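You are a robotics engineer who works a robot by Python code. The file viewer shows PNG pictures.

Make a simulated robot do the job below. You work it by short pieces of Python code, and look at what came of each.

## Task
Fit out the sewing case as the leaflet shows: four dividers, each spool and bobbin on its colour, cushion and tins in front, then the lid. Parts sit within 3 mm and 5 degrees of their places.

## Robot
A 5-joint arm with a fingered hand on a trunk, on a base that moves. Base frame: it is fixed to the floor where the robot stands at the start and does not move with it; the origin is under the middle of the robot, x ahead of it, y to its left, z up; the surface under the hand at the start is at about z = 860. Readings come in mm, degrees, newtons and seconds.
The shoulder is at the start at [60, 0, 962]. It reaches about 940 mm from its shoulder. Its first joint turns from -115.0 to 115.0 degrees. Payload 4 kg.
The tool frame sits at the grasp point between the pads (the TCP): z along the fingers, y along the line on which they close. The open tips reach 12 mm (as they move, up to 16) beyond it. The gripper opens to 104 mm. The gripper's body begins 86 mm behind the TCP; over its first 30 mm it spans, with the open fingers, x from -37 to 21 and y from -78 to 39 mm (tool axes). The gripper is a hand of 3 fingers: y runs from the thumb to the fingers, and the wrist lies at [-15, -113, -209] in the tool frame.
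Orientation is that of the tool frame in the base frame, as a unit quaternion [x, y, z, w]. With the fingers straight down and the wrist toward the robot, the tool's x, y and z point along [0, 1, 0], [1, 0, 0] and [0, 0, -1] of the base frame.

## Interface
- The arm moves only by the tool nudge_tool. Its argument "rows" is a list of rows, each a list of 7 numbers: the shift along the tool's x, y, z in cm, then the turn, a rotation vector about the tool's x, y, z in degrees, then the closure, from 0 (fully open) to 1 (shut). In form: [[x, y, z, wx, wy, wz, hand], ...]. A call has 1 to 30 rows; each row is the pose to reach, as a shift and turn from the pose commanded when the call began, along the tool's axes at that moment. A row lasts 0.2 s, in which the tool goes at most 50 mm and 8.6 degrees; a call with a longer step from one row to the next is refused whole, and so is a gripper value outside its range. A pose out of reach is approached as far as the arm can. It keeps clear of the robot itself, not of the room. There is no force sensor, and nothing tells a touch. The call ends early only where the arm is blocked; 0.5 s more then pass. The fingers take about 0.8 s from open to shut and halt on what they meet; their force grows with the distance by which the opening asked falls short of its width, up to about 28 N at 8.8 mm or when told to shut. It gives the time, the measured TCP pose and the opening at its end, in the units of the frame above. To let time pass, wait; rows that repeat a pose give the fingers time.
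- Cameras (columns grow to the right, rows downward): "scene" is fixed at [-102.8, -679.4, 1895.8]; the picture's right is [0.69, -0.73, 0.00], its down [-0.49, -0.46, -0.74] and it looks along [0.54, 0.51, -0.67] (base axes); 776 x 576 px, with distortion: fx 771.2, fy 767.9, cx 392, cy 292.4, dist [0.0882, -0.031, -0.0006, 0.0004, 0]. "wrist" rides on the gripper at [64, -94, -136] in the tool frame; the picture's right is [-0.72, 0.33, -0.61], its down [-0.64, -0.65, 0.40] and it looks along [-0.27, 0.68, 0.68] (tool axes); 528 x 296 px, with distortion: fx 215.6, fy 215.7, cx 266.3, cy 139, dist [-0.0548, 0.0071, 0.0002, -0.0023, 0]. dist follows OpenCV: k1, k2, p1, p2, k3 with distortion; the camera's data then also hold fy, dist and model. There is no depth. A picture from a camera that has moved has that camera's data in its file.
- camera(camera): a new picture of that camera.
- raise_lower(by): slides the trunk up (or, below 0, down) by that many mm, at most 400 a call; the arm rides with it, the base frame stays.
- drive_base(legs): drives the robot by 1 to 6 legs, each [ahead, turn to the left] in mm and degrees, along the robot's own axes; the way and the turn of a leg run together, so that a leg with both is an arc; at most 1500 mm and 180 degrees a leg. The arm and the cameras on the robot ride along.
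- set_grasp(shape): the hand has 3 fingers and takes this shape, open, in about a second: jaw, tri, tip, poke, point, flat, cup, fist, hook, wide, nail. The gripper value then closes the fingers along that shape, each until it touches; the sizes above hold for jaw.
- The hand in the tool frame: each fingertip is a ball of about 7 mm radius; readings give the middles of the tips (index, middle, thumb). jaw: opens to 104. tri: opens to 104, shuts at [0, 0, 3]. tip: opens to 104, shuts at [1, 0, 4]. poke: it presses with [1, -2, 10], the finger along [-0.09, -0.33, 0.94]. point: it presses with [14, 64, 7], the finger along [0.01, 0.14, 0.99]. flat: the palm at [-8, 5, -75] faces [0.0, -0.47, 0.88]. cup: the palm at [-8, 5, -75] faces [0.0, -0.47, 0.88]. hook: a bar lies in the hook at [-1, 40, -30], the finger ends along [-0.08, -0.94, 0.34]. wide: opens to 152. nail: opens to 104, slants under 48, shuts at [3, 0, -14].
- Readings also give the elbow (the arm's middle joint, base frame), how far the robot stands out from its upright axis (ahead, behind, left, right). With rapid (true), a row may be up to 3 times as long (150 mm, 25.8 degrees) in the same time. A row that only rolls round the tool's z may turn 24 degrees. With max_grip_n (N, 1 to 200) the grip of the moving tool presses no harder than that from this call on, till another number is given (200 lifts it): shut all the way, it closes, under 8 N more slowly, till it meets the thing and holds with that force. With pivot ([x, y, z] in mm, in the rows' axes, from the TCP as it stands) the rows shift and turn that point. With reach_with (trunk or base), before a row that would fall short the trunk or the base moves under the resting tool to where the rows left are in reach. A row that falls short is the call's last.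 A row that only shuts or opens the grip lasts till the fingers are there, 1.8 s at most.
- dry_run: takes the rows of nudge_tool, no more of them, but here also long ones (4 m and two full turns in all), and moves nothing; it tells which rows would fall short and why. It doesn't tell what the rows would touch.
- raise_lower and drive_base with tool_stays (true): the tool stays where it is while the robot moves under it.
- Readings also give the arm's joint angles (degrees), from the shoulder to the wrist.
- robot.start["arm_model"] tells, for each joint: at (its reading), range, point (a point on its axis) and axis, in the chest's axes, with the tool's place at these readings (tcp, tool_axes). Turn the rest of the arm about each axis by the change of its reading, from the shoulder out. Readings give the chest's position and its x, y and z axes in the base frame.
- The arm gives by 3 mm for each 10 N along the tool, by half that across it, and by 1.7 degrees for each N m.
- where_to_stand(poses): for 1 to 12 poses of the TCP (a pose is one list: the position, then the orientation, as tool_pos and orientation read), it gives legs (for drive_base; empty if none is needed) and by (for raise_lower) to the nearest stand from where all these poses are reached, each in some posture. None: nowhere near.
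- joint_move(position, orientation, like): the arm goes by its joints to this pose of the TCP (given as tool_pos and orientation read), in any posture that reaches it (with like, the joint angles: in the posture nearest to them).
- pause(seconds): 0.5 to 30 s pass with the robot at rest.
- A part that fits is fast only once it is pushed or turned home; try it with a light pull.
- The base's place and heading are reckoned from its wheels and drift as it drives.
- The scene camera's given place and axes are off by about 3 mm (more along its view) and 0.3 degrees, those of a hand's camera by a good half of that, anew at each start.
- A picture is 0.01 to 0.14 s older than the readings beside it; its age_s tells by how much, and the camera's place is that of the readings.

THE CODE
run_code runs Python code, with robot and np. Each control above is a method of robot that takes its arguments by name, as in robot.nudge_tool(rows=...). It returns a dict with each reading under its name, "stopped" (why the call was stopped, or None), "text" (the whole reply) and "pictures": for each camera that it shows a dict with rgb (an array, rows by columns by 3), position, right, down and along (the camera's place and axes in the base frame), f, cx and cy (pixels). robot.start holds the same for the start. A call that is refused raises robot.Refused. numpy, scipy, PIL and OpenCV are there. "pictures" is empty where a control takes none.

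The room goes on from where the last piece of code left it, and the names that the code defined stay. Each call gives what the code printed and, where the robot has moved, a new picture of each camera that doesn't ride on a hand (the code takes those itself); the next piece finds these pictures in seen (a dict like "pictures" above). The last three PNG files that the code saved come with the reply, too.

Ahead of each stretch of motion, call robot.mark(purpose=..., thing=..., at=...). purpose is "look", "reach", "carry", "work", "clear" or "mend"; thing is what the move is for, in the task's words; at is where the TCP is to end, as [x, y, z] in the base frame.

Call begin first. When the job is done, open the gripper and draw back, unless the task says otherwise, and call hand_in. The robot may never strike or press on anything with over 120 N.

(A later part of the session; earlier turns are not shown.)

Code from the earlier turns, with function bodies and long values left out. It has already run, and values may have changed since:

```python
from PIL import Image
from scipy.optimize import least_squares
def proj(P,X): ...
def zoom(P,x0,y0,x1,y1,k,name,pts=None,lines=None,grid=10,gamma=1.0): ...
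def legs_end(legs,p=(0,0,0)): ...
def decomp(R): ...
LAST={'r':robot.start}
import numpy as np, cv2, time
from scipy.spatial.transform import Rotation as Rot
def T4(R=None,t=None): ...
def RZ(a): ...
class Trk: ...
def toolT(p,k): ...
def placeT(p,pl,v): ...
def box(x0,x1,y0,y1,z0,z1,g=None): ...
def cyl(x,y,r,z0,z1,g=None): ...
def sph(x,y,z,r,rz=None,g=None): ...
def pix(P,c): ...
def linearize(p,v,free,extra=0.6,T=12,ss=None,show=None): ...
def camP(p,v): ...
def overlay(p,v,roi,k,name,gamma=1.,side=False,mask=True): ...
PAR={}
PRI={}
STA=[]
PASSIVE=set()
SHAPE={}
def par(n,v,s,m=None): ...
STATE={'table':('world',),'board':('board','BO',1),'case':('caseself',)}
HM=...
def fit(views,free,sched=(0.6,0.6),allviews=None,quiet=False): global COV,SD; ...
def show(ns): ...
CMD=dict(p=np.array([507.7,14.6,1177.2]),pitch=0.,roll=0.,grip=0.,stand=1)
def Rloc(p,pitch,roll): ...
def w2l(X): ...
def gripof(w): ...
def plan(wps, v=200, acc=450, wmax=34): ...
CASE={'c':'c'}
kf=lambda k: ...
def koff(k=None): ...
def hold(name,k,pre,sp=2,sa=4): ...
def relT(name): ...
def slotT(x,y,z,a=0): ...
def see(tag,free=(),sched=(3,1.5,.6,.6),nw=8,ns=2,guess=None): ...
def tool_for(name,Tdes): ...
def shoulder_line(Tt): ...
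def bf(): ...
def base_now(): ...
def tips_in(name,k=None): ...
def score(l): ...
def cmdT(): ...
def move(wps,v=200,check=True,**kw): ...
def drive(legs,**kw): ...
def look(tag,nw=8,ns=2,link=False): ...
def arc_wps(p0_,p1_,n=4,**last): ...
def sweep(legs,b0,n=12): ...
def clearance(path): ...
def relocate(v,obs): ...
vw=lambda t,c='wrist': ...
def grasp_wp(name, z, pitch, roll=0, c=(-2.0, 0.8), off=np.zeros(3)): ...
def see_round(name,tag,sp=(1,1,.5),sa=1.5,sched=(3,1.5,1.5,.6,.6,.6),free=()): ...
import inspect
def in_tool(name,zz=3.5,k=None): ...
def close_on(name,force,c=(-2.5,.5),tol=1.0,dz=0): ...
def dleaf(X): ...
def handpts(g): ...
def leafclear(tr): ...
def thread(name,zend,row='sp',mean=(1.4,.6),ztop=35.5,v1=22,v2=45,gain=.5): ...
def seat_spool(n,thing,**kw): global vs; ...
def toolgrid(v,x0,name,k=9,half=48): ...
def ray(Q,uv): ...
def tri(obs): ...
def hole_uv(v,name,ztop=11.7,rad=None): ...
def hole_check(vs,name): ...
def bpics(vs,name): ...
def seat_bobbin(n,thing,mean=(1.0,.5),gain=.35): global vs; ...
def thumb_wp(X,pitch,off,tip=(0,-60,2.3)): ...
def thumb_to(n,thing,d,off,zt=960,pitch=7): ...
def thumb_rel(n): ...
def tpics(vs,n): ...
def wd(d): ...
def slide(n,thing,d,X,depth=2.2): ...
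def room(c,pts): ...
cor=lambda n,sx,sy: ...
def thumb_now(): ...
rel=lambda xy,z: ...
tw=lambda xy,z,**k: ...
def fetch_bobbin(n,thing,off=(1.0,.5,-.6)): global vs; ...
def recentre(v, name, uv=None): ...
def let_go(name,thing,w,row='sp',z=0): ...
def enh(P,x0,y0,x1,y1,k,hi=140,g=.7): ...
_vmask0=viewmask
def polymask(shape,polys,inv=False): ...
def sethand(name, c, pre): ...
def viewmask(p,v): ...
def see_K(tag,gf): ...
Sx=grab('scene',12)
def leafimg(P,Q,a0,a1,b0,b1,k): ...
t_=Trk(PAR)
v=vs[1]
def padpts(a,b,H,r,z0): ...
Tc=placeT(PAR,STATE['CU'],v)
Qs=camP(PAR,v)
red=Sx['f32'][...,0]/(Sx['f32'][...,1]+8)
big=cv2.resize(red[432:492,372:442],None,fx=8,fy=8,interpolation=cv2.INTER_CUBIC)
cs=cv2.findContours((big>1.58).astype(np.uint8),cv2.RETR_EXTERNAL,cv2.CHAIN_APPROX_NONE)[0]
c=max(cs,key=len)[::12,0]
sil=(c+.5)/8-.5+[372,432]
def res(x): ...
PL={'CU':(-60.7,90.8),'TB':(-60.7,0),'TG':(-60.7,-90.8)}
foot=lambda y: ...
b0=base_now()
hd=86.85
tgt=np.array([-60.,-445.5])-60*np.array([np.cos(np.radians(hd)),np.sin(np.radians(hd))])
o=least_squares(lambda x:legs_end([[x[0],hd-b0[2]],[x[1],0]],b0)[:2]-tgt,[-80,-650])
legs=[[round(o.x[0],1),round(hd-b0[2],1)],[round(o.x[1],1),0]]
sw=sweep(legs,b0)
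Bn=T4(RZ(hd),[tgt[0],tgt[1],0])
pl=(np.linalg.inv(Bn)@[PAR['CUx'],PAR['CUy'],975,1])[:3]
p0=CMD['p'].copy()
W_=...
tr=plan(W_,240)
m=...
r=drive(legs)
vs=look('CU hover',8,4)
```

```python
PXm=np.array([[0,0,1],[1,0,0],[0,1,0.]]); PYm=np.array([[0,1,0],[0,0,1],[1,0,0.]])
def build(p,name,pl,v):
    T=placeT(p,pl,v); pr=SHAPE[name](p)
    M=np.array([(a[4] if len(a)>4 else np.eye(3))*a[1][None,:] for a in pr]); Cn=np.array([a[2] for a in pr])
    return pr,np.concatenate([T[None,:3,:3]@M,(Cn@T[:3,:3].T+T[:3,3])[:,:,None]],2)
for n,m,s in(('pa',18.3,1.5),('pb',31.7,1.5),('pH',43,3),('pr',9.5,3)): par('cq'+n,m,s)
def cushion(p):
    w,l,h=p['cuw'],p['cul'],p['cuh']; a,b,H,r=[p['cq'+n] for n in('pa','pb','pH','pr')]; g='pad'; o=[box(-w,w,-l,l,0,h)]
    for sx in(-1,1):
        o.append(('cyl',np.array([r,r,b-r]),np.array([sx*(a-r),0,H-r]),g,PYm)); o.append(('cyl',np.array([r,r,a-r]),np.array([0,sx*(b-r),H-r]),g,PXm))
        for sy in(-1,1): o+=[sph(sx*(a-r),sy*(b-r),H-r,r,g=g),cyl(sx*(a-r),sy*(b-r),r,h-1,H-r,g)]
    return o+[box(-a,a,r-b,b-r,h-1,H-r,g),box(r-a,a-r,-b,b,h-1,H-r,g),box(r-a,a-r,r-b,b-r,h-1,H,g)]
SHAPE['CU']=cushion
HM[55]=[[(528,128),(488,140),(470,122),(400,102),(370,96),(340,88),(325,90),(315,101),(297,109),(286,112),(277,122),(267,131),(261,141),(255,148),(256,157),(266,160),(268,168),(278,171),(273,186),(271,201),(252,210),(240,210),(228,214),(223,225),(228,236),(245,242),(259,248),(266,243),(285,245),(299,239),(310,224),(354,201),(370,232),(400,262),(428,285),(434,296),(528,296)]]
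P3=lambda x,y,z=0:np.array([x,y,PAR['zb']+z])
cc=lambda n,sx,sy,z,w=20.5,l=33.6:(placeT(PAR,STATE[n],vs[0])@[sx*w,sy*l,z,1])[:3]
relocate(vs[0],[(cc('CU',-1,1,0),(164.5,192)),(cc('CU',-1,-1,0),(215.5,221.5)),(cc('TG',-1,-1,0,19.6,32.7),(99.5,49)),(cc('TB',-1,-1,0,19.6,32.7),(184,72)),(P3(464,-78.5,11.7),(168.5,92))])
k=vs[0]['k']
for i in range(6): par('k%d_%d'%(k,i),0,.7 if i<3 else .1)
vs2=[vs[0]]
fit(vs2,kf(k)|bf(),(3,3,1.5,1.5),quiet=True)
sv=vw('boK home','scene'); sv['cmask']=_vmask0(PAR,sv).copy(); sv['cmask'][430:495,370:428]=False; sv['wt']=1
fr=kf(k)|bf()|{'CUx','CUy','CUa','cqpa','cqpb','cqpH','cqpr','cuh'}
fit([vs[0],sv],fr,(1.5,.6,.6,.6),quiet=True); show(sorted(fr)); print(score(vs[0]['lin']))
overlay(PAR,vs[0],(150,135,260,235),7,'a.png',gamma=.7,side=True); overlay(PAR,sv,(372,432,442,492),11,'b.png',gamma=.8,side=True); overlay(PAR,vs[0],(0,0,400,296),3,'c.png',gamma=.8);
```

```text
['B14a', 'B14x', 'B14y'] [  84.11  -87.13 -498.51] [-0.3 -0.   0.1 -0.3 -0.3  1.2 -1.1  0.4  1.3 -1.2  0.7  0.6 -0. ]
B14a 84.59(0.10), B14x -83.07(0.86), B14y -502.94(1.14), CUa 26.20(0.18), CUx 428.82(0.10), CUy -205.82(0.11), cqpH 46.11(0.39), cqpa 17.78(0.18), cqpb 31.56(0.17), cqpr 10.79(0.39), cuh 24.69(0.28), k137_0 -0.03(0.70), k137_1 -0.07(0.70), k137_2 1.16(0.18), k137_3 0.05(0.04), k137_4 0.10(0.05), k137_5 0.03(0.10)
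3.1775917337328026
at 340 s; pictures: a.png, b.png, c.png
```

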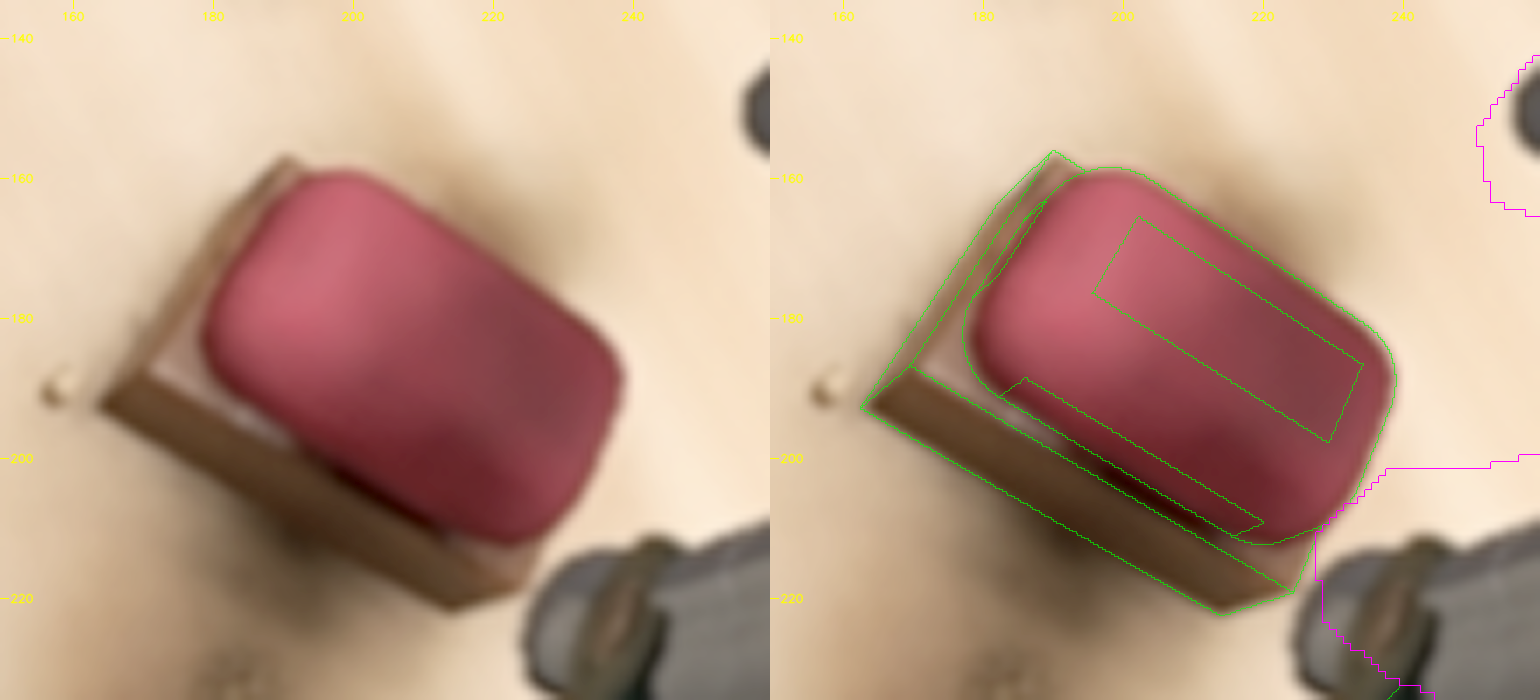

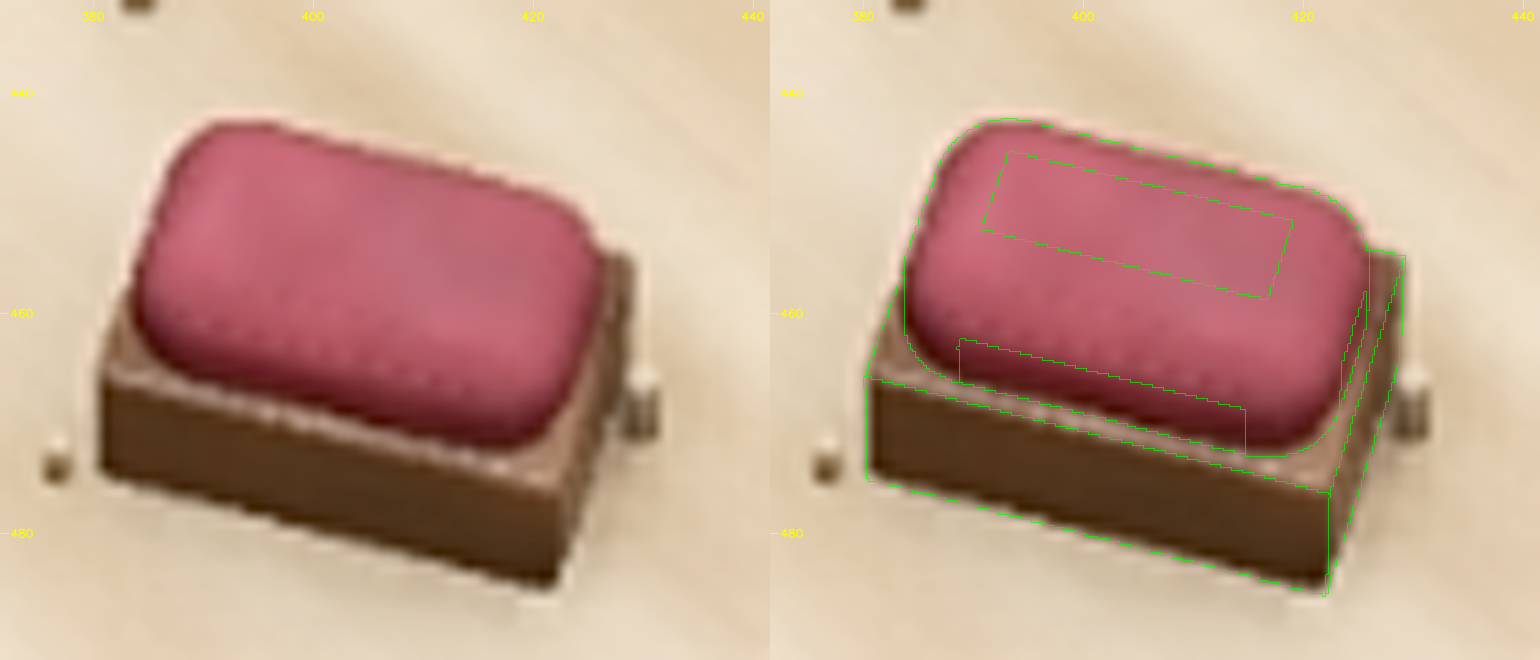

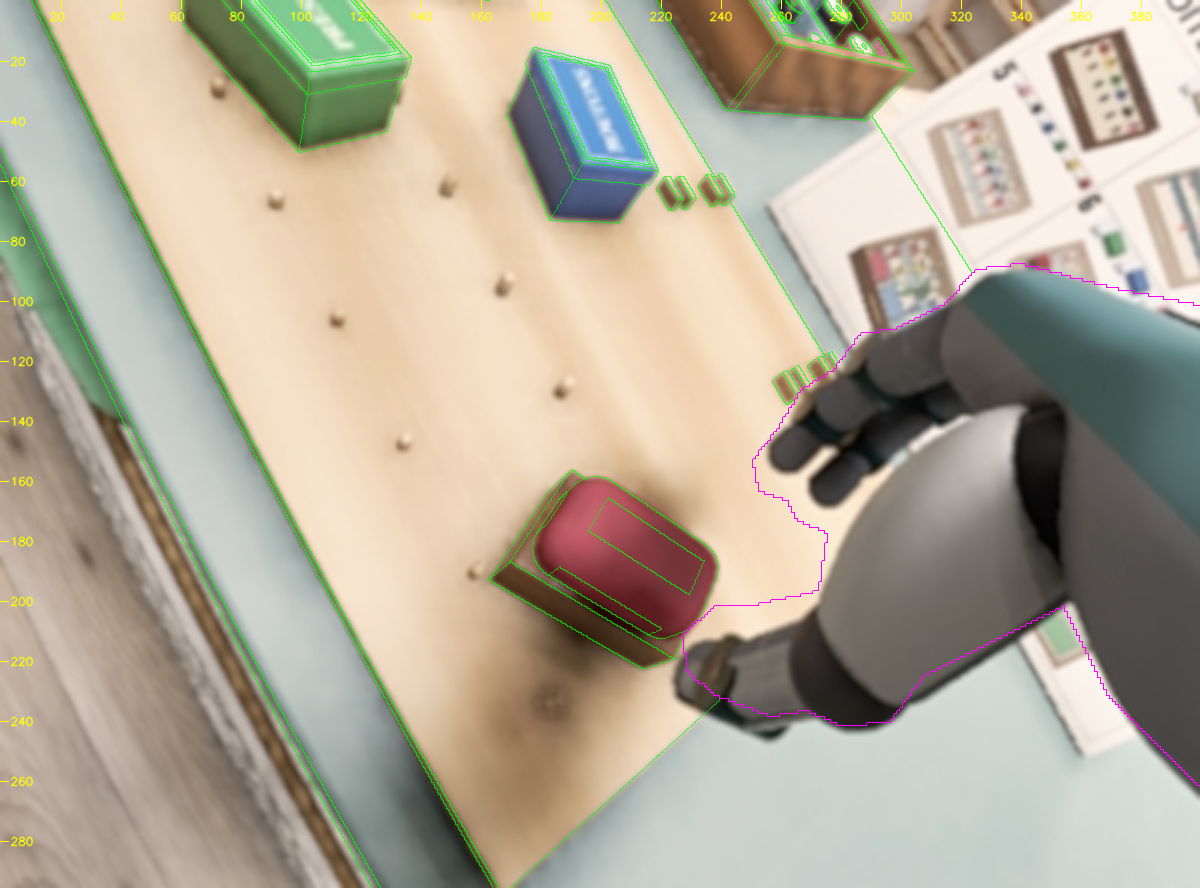

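```python
ko=koff(); w=grasp_wp('CU',35.2,1.0,c=(-1.3,0),off=np.array([0,0,1.0])); print(w['p']-CMD['p'])
move([dict(p=np.r_[w['p'][:2],CMD['p'][2]-22],blend=18,pitch=1,roll=0),dict(v=90,**w)],v=140)
vs=see('CU at',{'CUx','CUy','CUa'}); c_,h_=in_tool('CU'); print(score(vs[0]['lin']))
def cpics(vs,name,k1=6,k2=9):
    X=placeT(PAR,STATE[name],vs[0])[:3,3]; u=proj(camP(PAR,vs[1]),X+[0,0,20]).astype(int)
    a=overlay(PAR,vs[0],(180,135,305,250),k1,None,gamma=.7,side=True); b=overlay(PAR,vs[1],(u[0]-37,u[1]-32,u[0]+38,u[1]+28),10,None,gamma=.75,side=True)
    Image.fromarray(np.concatenate([a,b],0)).save('a.png')
def yaw_in(name):
    N=np.linalg.inv(toolT(PAR,len(STA)-1))@placeT(PAR,STATE[name],dict(k=len(STA)-1,case=CASE['c'])); print('yaw in hand %.1f'%np.degrees(np.arcsin(N[0,0])))
yaw_in('CU'); cpics(vs,'CU')
```

```text
[ 19.94682447  -4.31593917 -69.50591906]
t 341.1  read-cmd [ 1.1  0.6 -0.2] [ 0.29 -0.12 -0.24] fk-cmd [-0.   0.1 -0.1] w 54.8 chz 1068.9 qc [ 60.87  25.96 113.3    2.74   0.  ] dq [ 0.03  0.04 -0.1   0.26  0.3 ]
tiles 173 med shift 0.42 koff [-0.35 -0.16  1.76  0.24 -0.01 -0.14] reading [-0.06  0.29  0.47  0.17 -0.05 -0.27]
CU axis at tips (tool x,y) [-1.03 -0.11] height of tips on it 36.0 dir [0.12 0.8 ]
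3.1444480813138465
yaw in hand 2.4
at 341 s; pictures: scene, a.png
```

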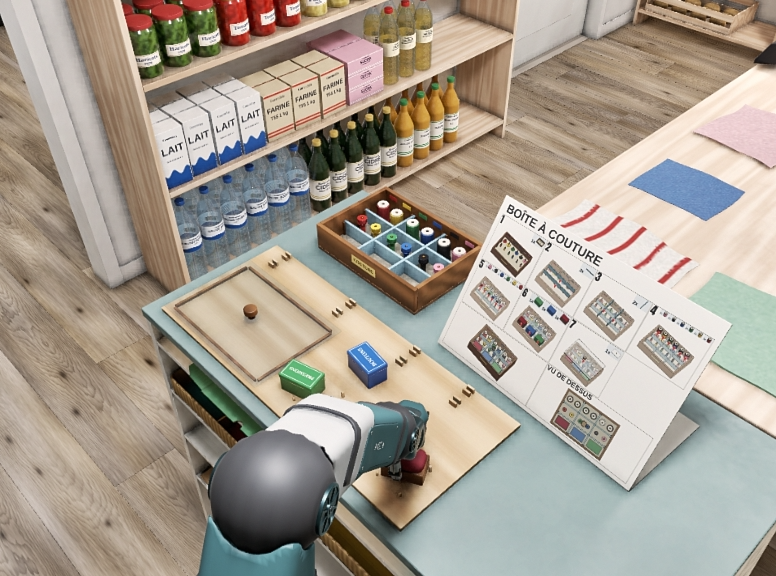

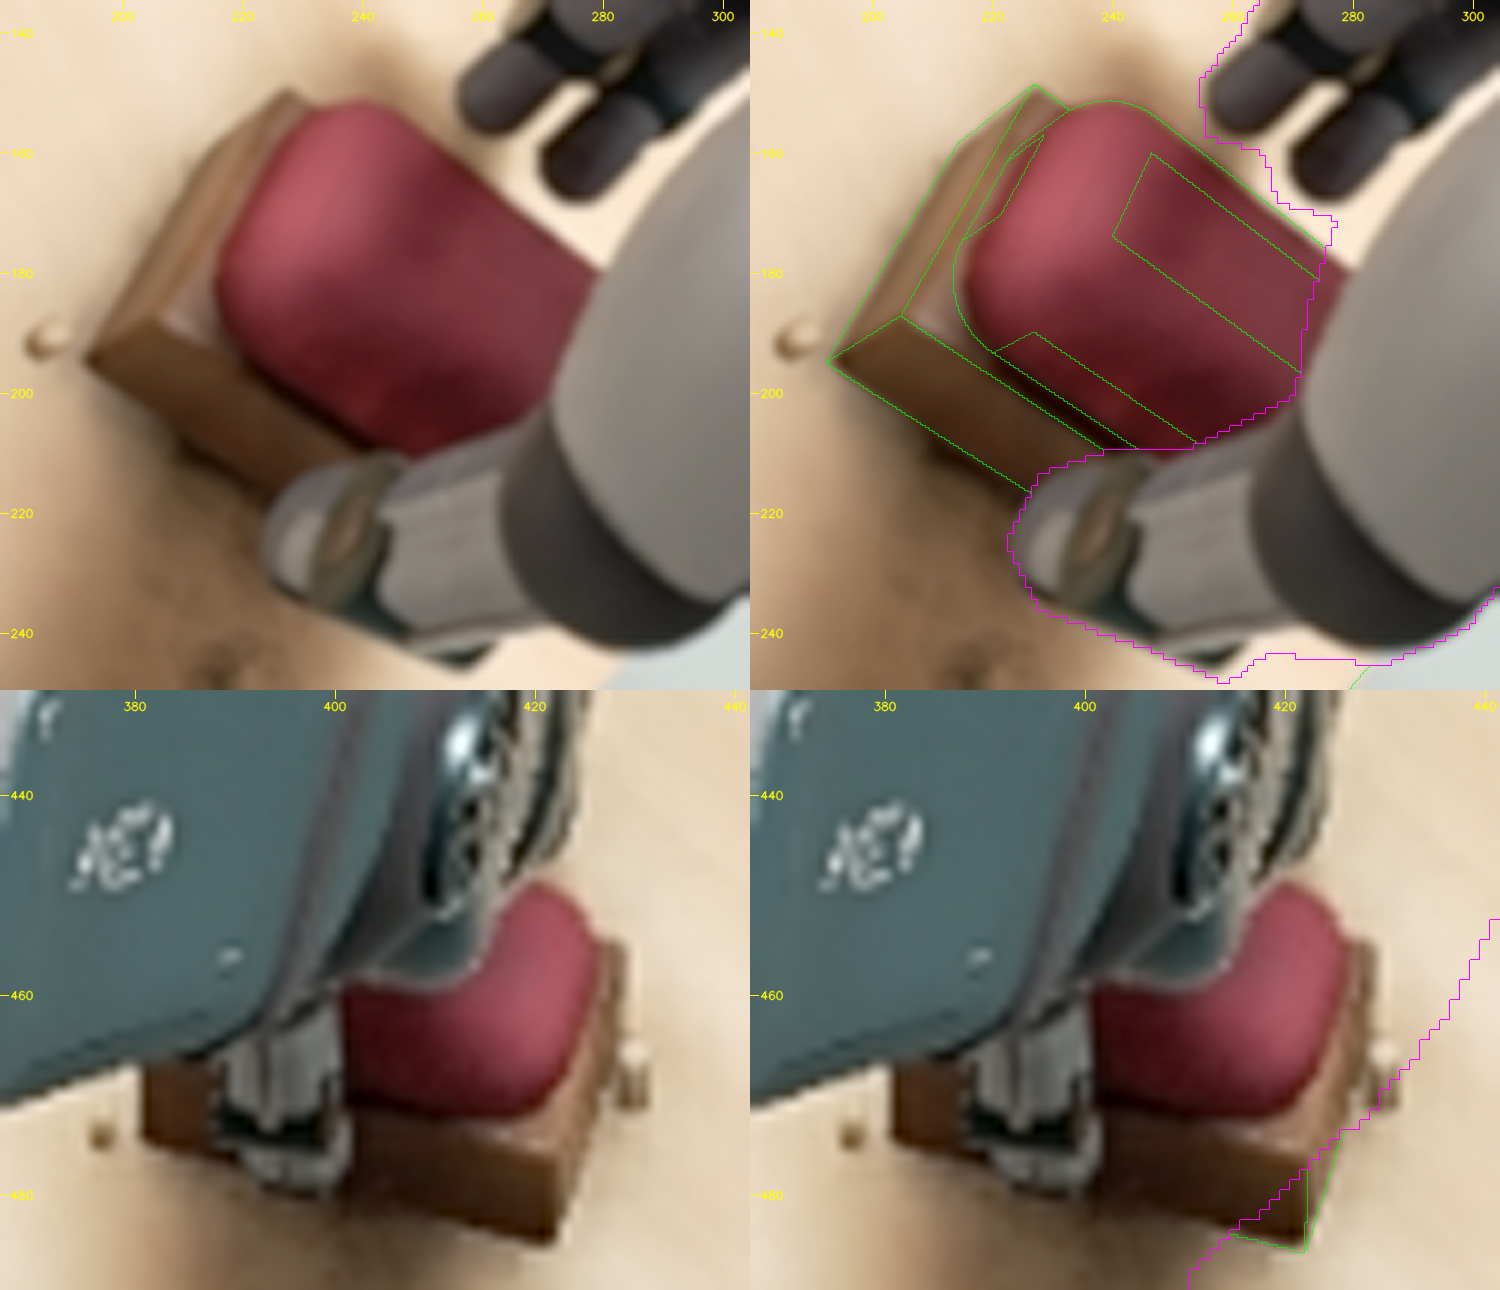

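```python
HM['CU']=HM[40]; HM['TB']=HM[40]; HM['TG']=HM[40]
gf=close_on('CU',10,c=(-1.0,-.1),tol=2)
vs=see('CU grip',gf); c_,h_=in_tool('CU'); yaw_in('CU'); tips_in('CU'); print(score(vs[0]['lin'])); cpics(vs,'CU')
```

```text
CU axis at tips (tool x,y) [-1.03 -0.11] height of tips on it 36.0 dir [0.12 0.8 ]
t 342.7  read-cmd [0.5 1.4 0.2] [ 0.29 -0.12 -0.14] fk-cmd [1.1 0.1 0.9] w 34.6 chz 1068.8 qc [ 60.87  25.95 113.3    2.75   0.  ] dq [-0.07 -0.05 -0.1   0.15  0.3 ]
[[6.2, 22.3, 3.4], [-11.2, 22.7, 4.0], [0.2, -26.0, 3.1]]
tiles 174 med shift 0.52 koff [-0.01  0.65  1.31  0.28 -0.11 -0.09] reading [ 0.55  0.53  1.    0.12 -0.13 -0.18]
CU axis at tips (tool x,y) [-1.5  -0.85] height of tips on it 34.9 dir [-0.8   0.91]
yaw in hand 2.9
tcp in CU [ 0.9  1.5 38.4] tips [[23.5, 6.5, 35.3], [23.0, -10.9, 34.9], [-25.0, 3.0, 34.9]]
3.2444030460113082
at 343 s; pictures: scene, a.png
```

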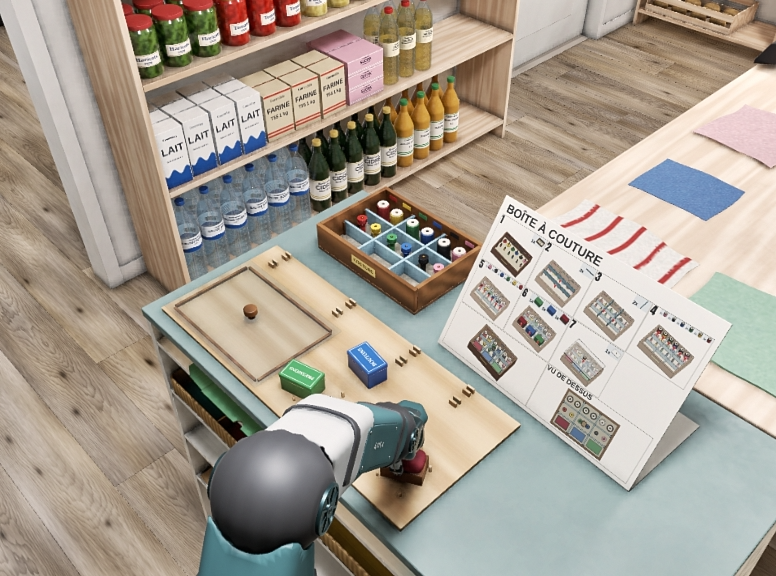

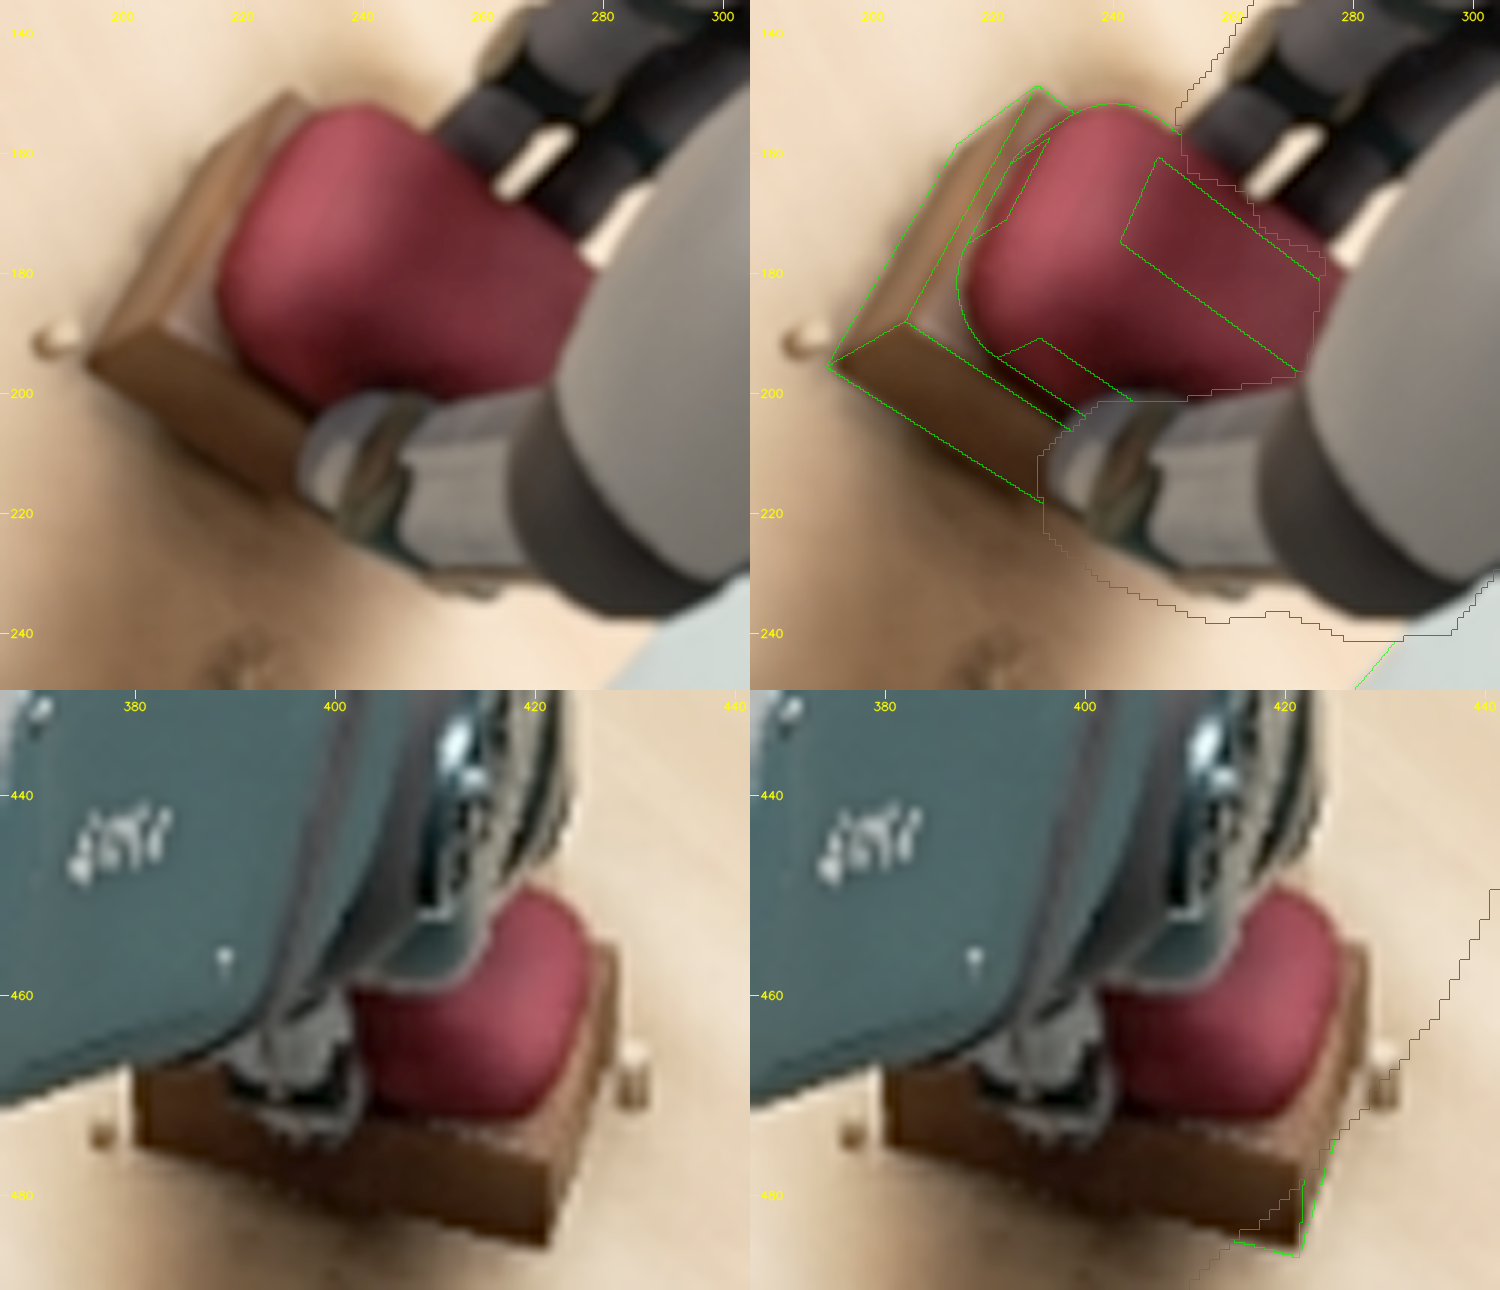

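```python
def relpose(name,beta,d,dx=0,hw=20.5):
    x,y=PL[name]
    return slotT(x+hw+dx,y,d)@T4(Rot.from_euler('y',beta,degrees=True).as_matrix())@T4(t=[-hw,0,0])
def polar(az,r,z): return np.array([60+r*np.cos(np.radians(az)),r*np.sin(np.radians(az)),z])
robot.mark(purpose='carry',thing='cushion',at=[float(a) for a in tool_for('CU',relpose('CU',9,8))[:3,3].round(0)])
p0=CMD['p'].copy(); pe=polar(-90,570,986)
W_=[dict(p=p0+[0,0,16],v=70),dict(p=np.r_[p0[:2],986],blend=45)]+arc_wps(np.r_[p0[:2],986],pe,3)
print(leafclear(plan(W_,200))); move(W_,v=200)
vs=see_round('CU','CU up',sp=(.7,.7,.7),sa=1.5); PRI[STATE['CU'][1]+'5']=(0,2); gf={STATE['CU'][1]+str(i) for i in range(6)}
fit(vs,gf|kf(vs[0]['k']),(.6,.6),quiet=True); in_tool('CU'); yaw_in('CU'); tips_in('CU'); cpics(vs,'CU')
Tt=tool_for('CU',relpose('CU',9,8)); print(decomp(Tt[:3,:3]),shoulder_line(Tt))
```

```text
173.41218962356683
t 345.9  read-cmd [ 0.1 -1.7 -1. ] [-0.21 -0.15 -0.08] fk-cmd [ 0.3 -1.1 -0.9] w 33.0 chz 1068.8 qc [ 91.51  19.24 107.77  14.98  -0.  ] dq [-0.01  0.16  0.03 -0.38  0.1 ]
tiles 67 med shift 0.35 koff [ 0.11 -0.92 -0.9  -0.21 -0.02 -0.01] reading [ 0.04 -1.26 -0.52 -0.24 -0.03 -0.07]
in-hand change [ 0.26  0.1   0.08  0.09 -0.15] sd [0.23 0.14 0.45 0.31 0.37] score 2.77
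CU axis at tips (tool x,y) [-1.44 -1.1 ] height of tips on it 35.0 dir [-1.17  0.25]
yaw in hand 1.7
tcp in CU [ 1.1  1.5 38.4] tips [[23.6, 6.9, 35.0], [23.5, -10.5, 34.8], [-25.1, 2.8, 35.2]]
(np.float64(-7.599946682634493), np.float64(-8.72030936103037), np.float64(-2.9990850409139336)) (array([ 685.31972941,  252.84966926, 1142.48088761]), array([ 0.99121566, -0.13225547]))
at 346 s; pictures: scene, a.png
```

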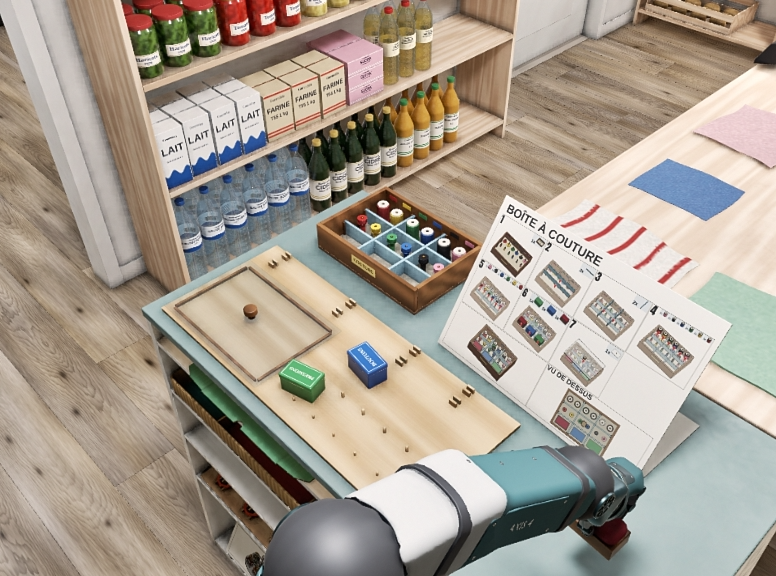

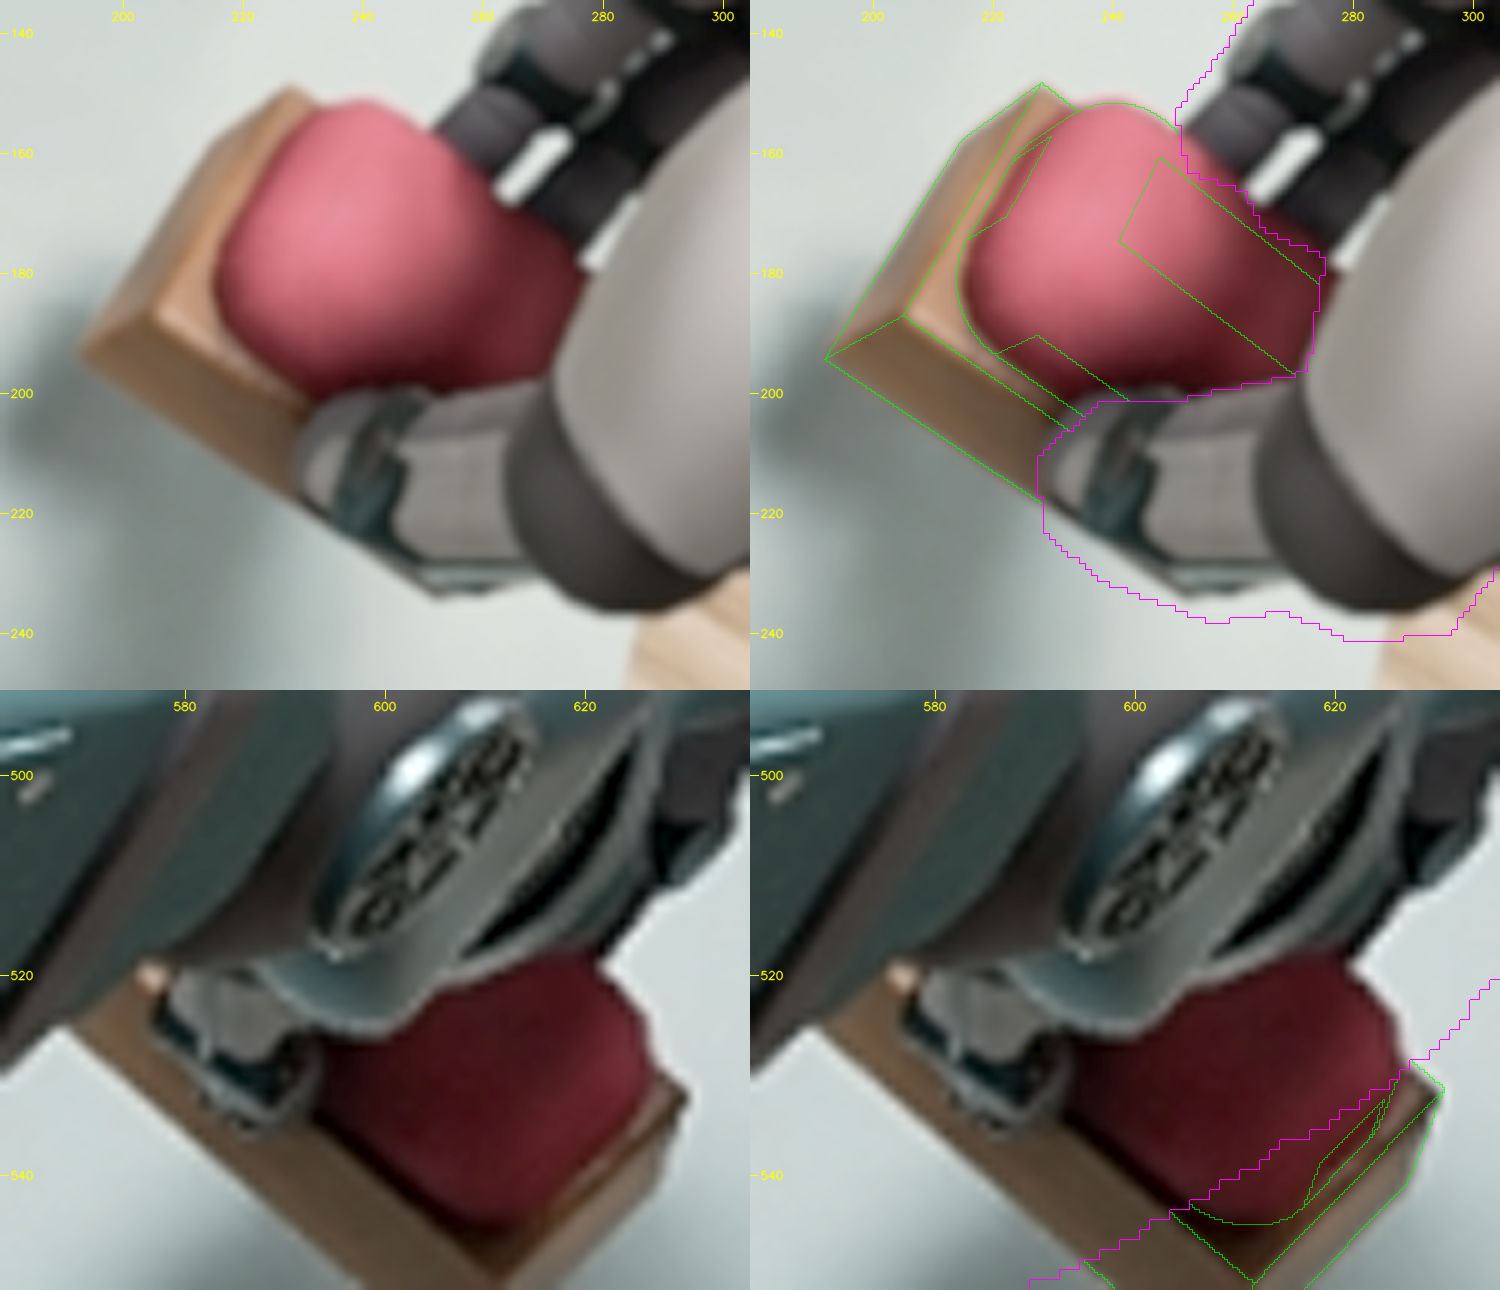

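```python
def obj_at(name,Tdes,base,pitch=None,roll=0):
    # arm pose from that base for the thing's bottom centre and its tilt about y; returns waypoint, error angles, wrist distance
    Bn=T4(RZ(base[2]),[base[0],base[1],0]); N=relT(name); Di=np.linalg.inv(Tdes)
    E_=lambda x:Di@Bn@T4(Rloc(x[:3],x[3],roll),x[:3])@N
    def f(x):
        E=E_(x); return np.r_[E[:3,3],E[0,2]*30 if pitch is None else x[3]-pitch]
    x=least_squares(f,np.r_[(np.linalg.inv(Bn)@Tdes)[:3,3]+[0,0,35],0]).x
    wd_=np.linalg.norm(x[:3]+Rloc(x[:3],x[3],roll)@[-15,-113,-209]-[60,0,LAST['r']['chest position'][2]])
    return dict(p=x[:3],pitch=x[3],roll=roll),np.degrees(Rot.from_matrix(E_(x)[:3,:3]).as_rotvec()),wd_
def place_stand(name,Tdes,hd,cl=360):
    f=lambda y:obj_at(name,Tdes,(foot(y[0])-cl,y[0],hd))[1][2:]
    y=least_squares(f,[Tdes[1,3]],diff_step=1e-2,x_scale=100).x[0]; return np.array([foot(y)-cl,y,hd])
b0=base_now(); Td=relpose('CU',9,8); hd=65; bt=place_stand('CU',Td,hd); print(b0,bt,obj_at('CU',Td,bt))
o=least_squares(lambda x:legs_end([[x[0],x[1]],[110,x[2]]],b0)-bt,[650,0,-20]); legs=[[round(float(o.x[0]),1),round(float(o.x[1]),1)],[110,round(float(o.x[2]),1)]]
sw=sweep(legs,b0); print(legs,clearance(sw).round(0))
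def leafdrive(sw):
    m=1e9
    for b in sw:
        T_=T4(RZ(b[2]),[b[0],b[1],0])@cmdT(); H=handpts(gripof(45)); m=min(m,(dleaf(H[:,:3]@T_[:3,:3].T+T_[:3,3])-H[:,3]).min())
    return m
print(leafdrive(sweep(legs,b0,40)),(T4(RZ(bt[2]),[bt[0],bt[1],0])@cmdT())[:3,3])
```

```text
[ -83.07196647 -502.93641665   84.59280384] [ -3.56173798 252.42294575  65.        ] ({'p': array([ 326.99447902, -696.66515801,  918.18220564]), 'pitch': np.float64(-8.79295957489182), 'roll': 0}, array([ 1.43868993e+00,  3.03994967e-11, -2.42105529e-09]), np.float64(670.2106253213708))
[[651.5, 1.6], [110, -21.2]] [395. 393. 391. 389. 388. 386. 385. 383. 382. 382. 381. 380. 380. 379. 378. 376. 374. 372. 369. 366. 363. 359.]
152.0929799066775 [538.39079633  65.90900378 986.        ]
at 346 s; pictures: none, as the robot has not moved
```

```python
r=drive(legs)
vs=look('CU stand',8,4); k=vs[0]['k']
for i in range(6): par('k%d_%d'%(k,i),0,.7 if i<3 else .1)
overlay(PAR,vs[0],(0,0,400,296),3,'a.png',gamma=.8); print(r['fingertips'])
```

```text
stand 15 odometry [ -3.02 231.29  65.14] asked [ -3.53 252.37  64.99]
sync: shift [1.92 0.01 0.02] off-plane [-0.   -0.01  0.01] err 0.51
t 350.8  read-cmd [ 1.5  0.1 -0. ] [-0.   -0.12 -0.11] fk-cmd [-0.6 -0.6  0.2] w 33.4 chz 1069.7 qc [ 91.34  19.24 108.03  14.52   0.15] dq [ 0.06  0.06 -0.13  0.08 -0.05]
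[[6.2, 22.3, 3.4], [-11.2, 22.7, 4.0], [0.6, -26.3, 3.1]]
at 351 s; pictures: scene, a.png
```

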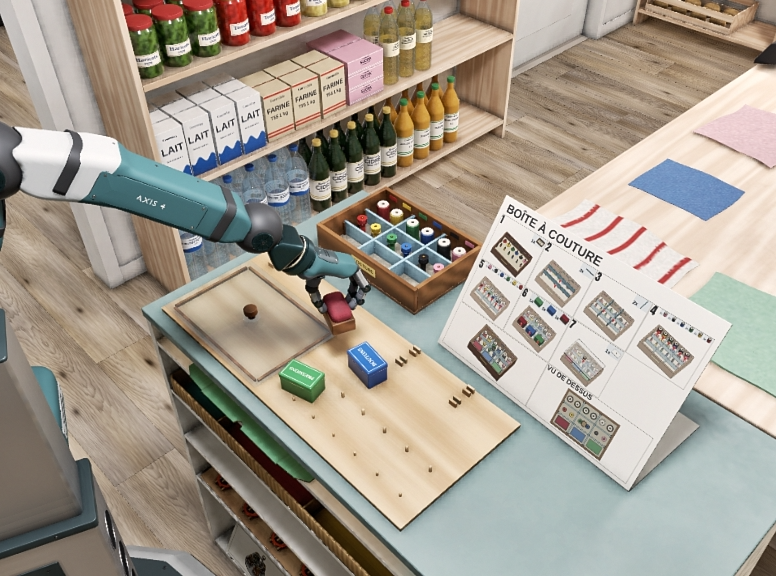

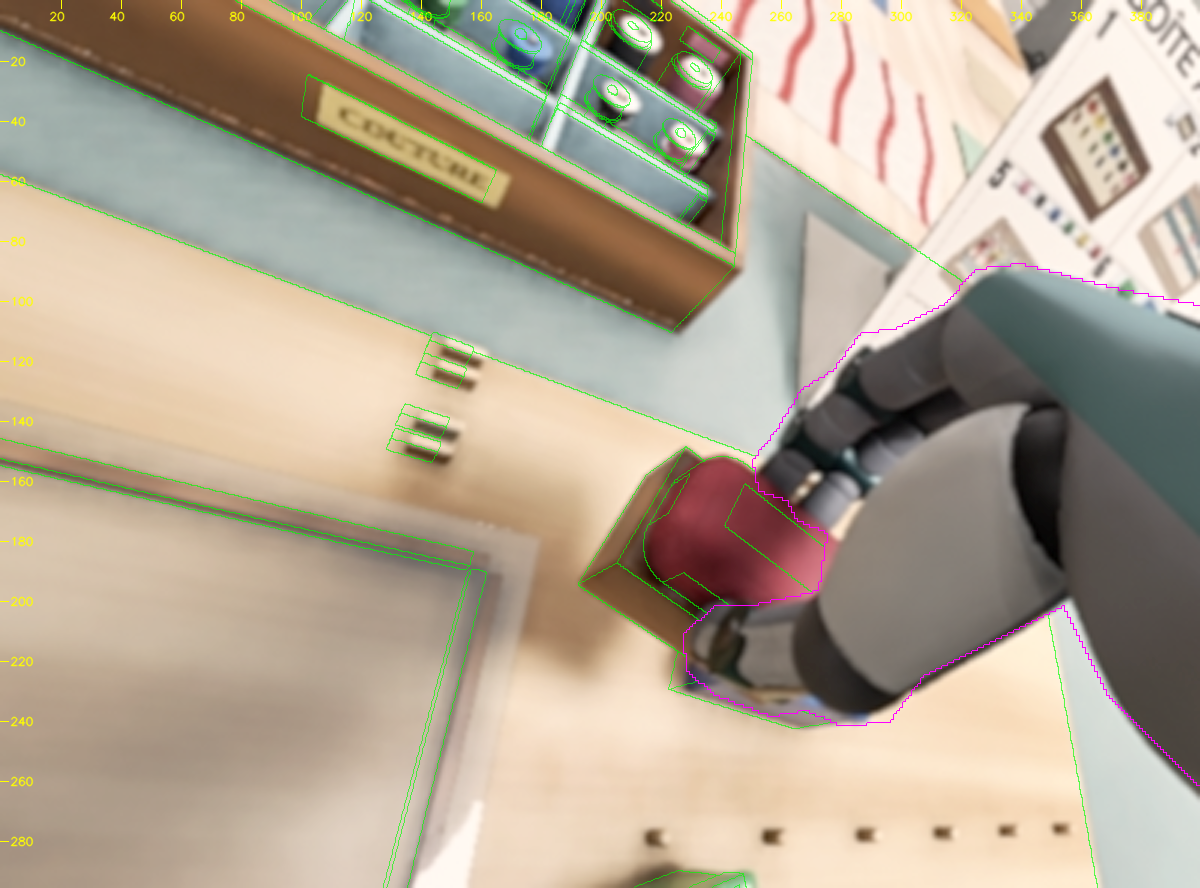

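```python
def locate(vs,starts=((0,0),(0,7),(0,-7),(7,0),(-7,0),(0,14),(0,-14)),extra=set()):
    ns=sorted(bf()); k=vs[0]['k']; x0={n:PAR[n] for n in ns+sorted(kf(k))}; best=None
    for dx,dy in starts:
        PAR.update(x0); PAR[ns[1]]+=dx; PAR[ns[2]]+=dy
        fit([vs[0]],bf(),(3,3,3,1.5,1.5),quiet=True); linearize(PAR,vs[0],bf(),extra=.6); s=score(vs[0]['lin']); print((dx,dy),[round(float(PAR[n]),1) for n in ns],round(s,2))
        if best is None or s<best[0]: best=(s,{n:PAR[n] for n in ns})
        if s<3.05: break
    PAR.update(best[1]); fit(vs,bf()|kf(k)|extra,(1.5,.6,.6),quiet=True); print('base',base_now().round(1),'koff',koff().round(2),'score %.2f'%score(vs[0]['lin']))
gf=hold('CU',k,'gCUb_',.3,.5)
for v in vs: v['state']=dict(v['state']); v['state']['CU']=STATE['CU']
locate(vs,((0,8),(0,4),(0,12),(5,8),(-5,8)),gf); yaw_in('CU'); in_tool('CU')
overlay(PAR,vs[0],(0,0,400,296),3,'a.png',gamma=.8)
for ro in(0,-1.5): print(obj_at('CU',Td,base_now(),roll=ro))
```

```text
(0, 8) [65.2, -3.0, 236.1] 2.89
base [ -3.  237.   65.1] koff [ 0.04  0.02 -0.04 -0.01  0.03 -0.01] score 2.81
yaw in hand 1.2
CU axis at tips (tool x,y) [-1.07 -1.  ] height of tips on it 35.3 dir [-0.43  0.29]
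({'p': array([ 339.29125977, -690.23264221,  918.49865332]), 'pitch': np.float64(-8.709742345286068), 'roll': 0}, array([ 0.50827063, -0.00303119,  0.68338065]), np.float64(668.3415859099528))
({'p': array([ 339.88629452, -689.96971464,  918.48550083]), 'pitch': np.float64(-8.702889065202335), 'roll': -1.5}, array([-0.41963959,  0.00731297,  1.99675209]), np.float64(668.6630445104853))
at 351 s; pictures: a.png
```

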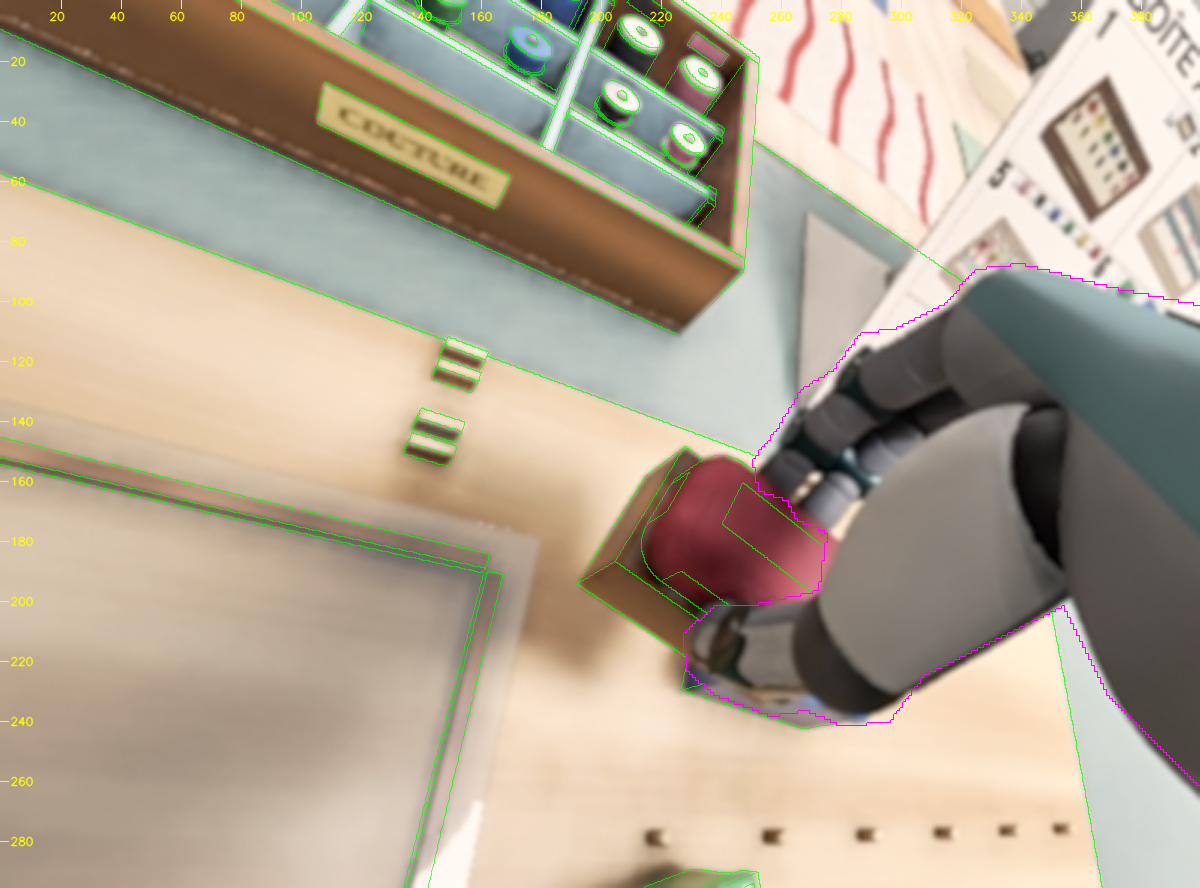

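```python
def over_slot(name,beta,d,zc=984,off=(0,0,0)):
    w,e,wd_=obj_at(name,relpose(name,beta,d),base_now(),roll=CMD['roll']); w['p']=w['p']-np.array(off); print(e.round(2),round(wd_))
    W_=[dict(p=np.r_[w['p'][:2],zc],pitch=w['pitch'],blend=22),dict(v=70,**w)]; cl=leafclear(plan(W_,210)); print('leaflet %.0f'%cl); assert cl>35
    move(W_,v=210)
def see_box(name,tag,sp=.4,sa=.7):
    n=0
    while 'g%s%d_0'%(name,n) in PAR: n+=1
    gf=hold(name,len(STA)-1,'g%s%d_'%(name,n),sp,sa); vs=see(tag,gf,(3,1.5,1.5,.6,.6)); print('in-hand change',np.round([PAR[n] for n in sorted(gf)],2),'score %.2f'%score(vs[0]['lin'])); return vs
def slot_report(name):
    k=len(STA)-1; C=np.linalg.inv(slotT(0,0,0)); E=C@placeT(PAR,STATE[name],dict(k=k,case=CASE['c'])); e=(E@[20.5,0,0,1])[:3]
    ft=np.array(STA[k]['r']['fingertips']); Tt=C@toolT(PAR,k); ft=ft@Tt[:3,:3].T+Tt[:3,3]
    print(name,'far bottom edge rel. goal',(e-[PL[name][0]+20.5,PL[name][1],0]).round(2),'rot',np.degrees(Rot.from_matrix(E[:3,:3]).as_rotvec()).round(2),'tips in case',ft.round(1).tolist()); return e-[PL[name][0]+20.5,PL[name][1],0],ft
over_slot('CU',9,38)
vs=see_box('CU','CU over'); e,ft=slot_report('CU'); cpics(vs,'CU')
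```

```text
[ 0.61 -0.    0.54] 672
leaflet 185
t 353.4  read-cmd [1.4 1.  0.6] [-0.12  0.01 -0.01] fk-cmd [-0.8  0.1 -0.4] w 33.4 chz 1069.7 qc [69.14 58.84 43.76 49.11  0.17] dq [ 0.06 -0.14  0.34 -0.21 -0.07]
tiles 216 med shift 0.44 koff [-0.14 -1.37 -0.49  0.04 -0.08 -0.04] reading [-0.23  0.38  0.07 -0.03  0.03 -0.06]
in-hand change [-0.02 -0.06  0.32  0.59  0.76  0.1 ] score 2.97
CU far bottom edge rel. goal [ 1.21 -0.41 37.56] rot [1.34 9.77 0.51] tips in case [[-30.6, 96.8, 72.1], [-30.5, 79.4, 71.4], [-78.6, 91.8, 79.8]]
at 353 s; pictures: scene, a.png
```

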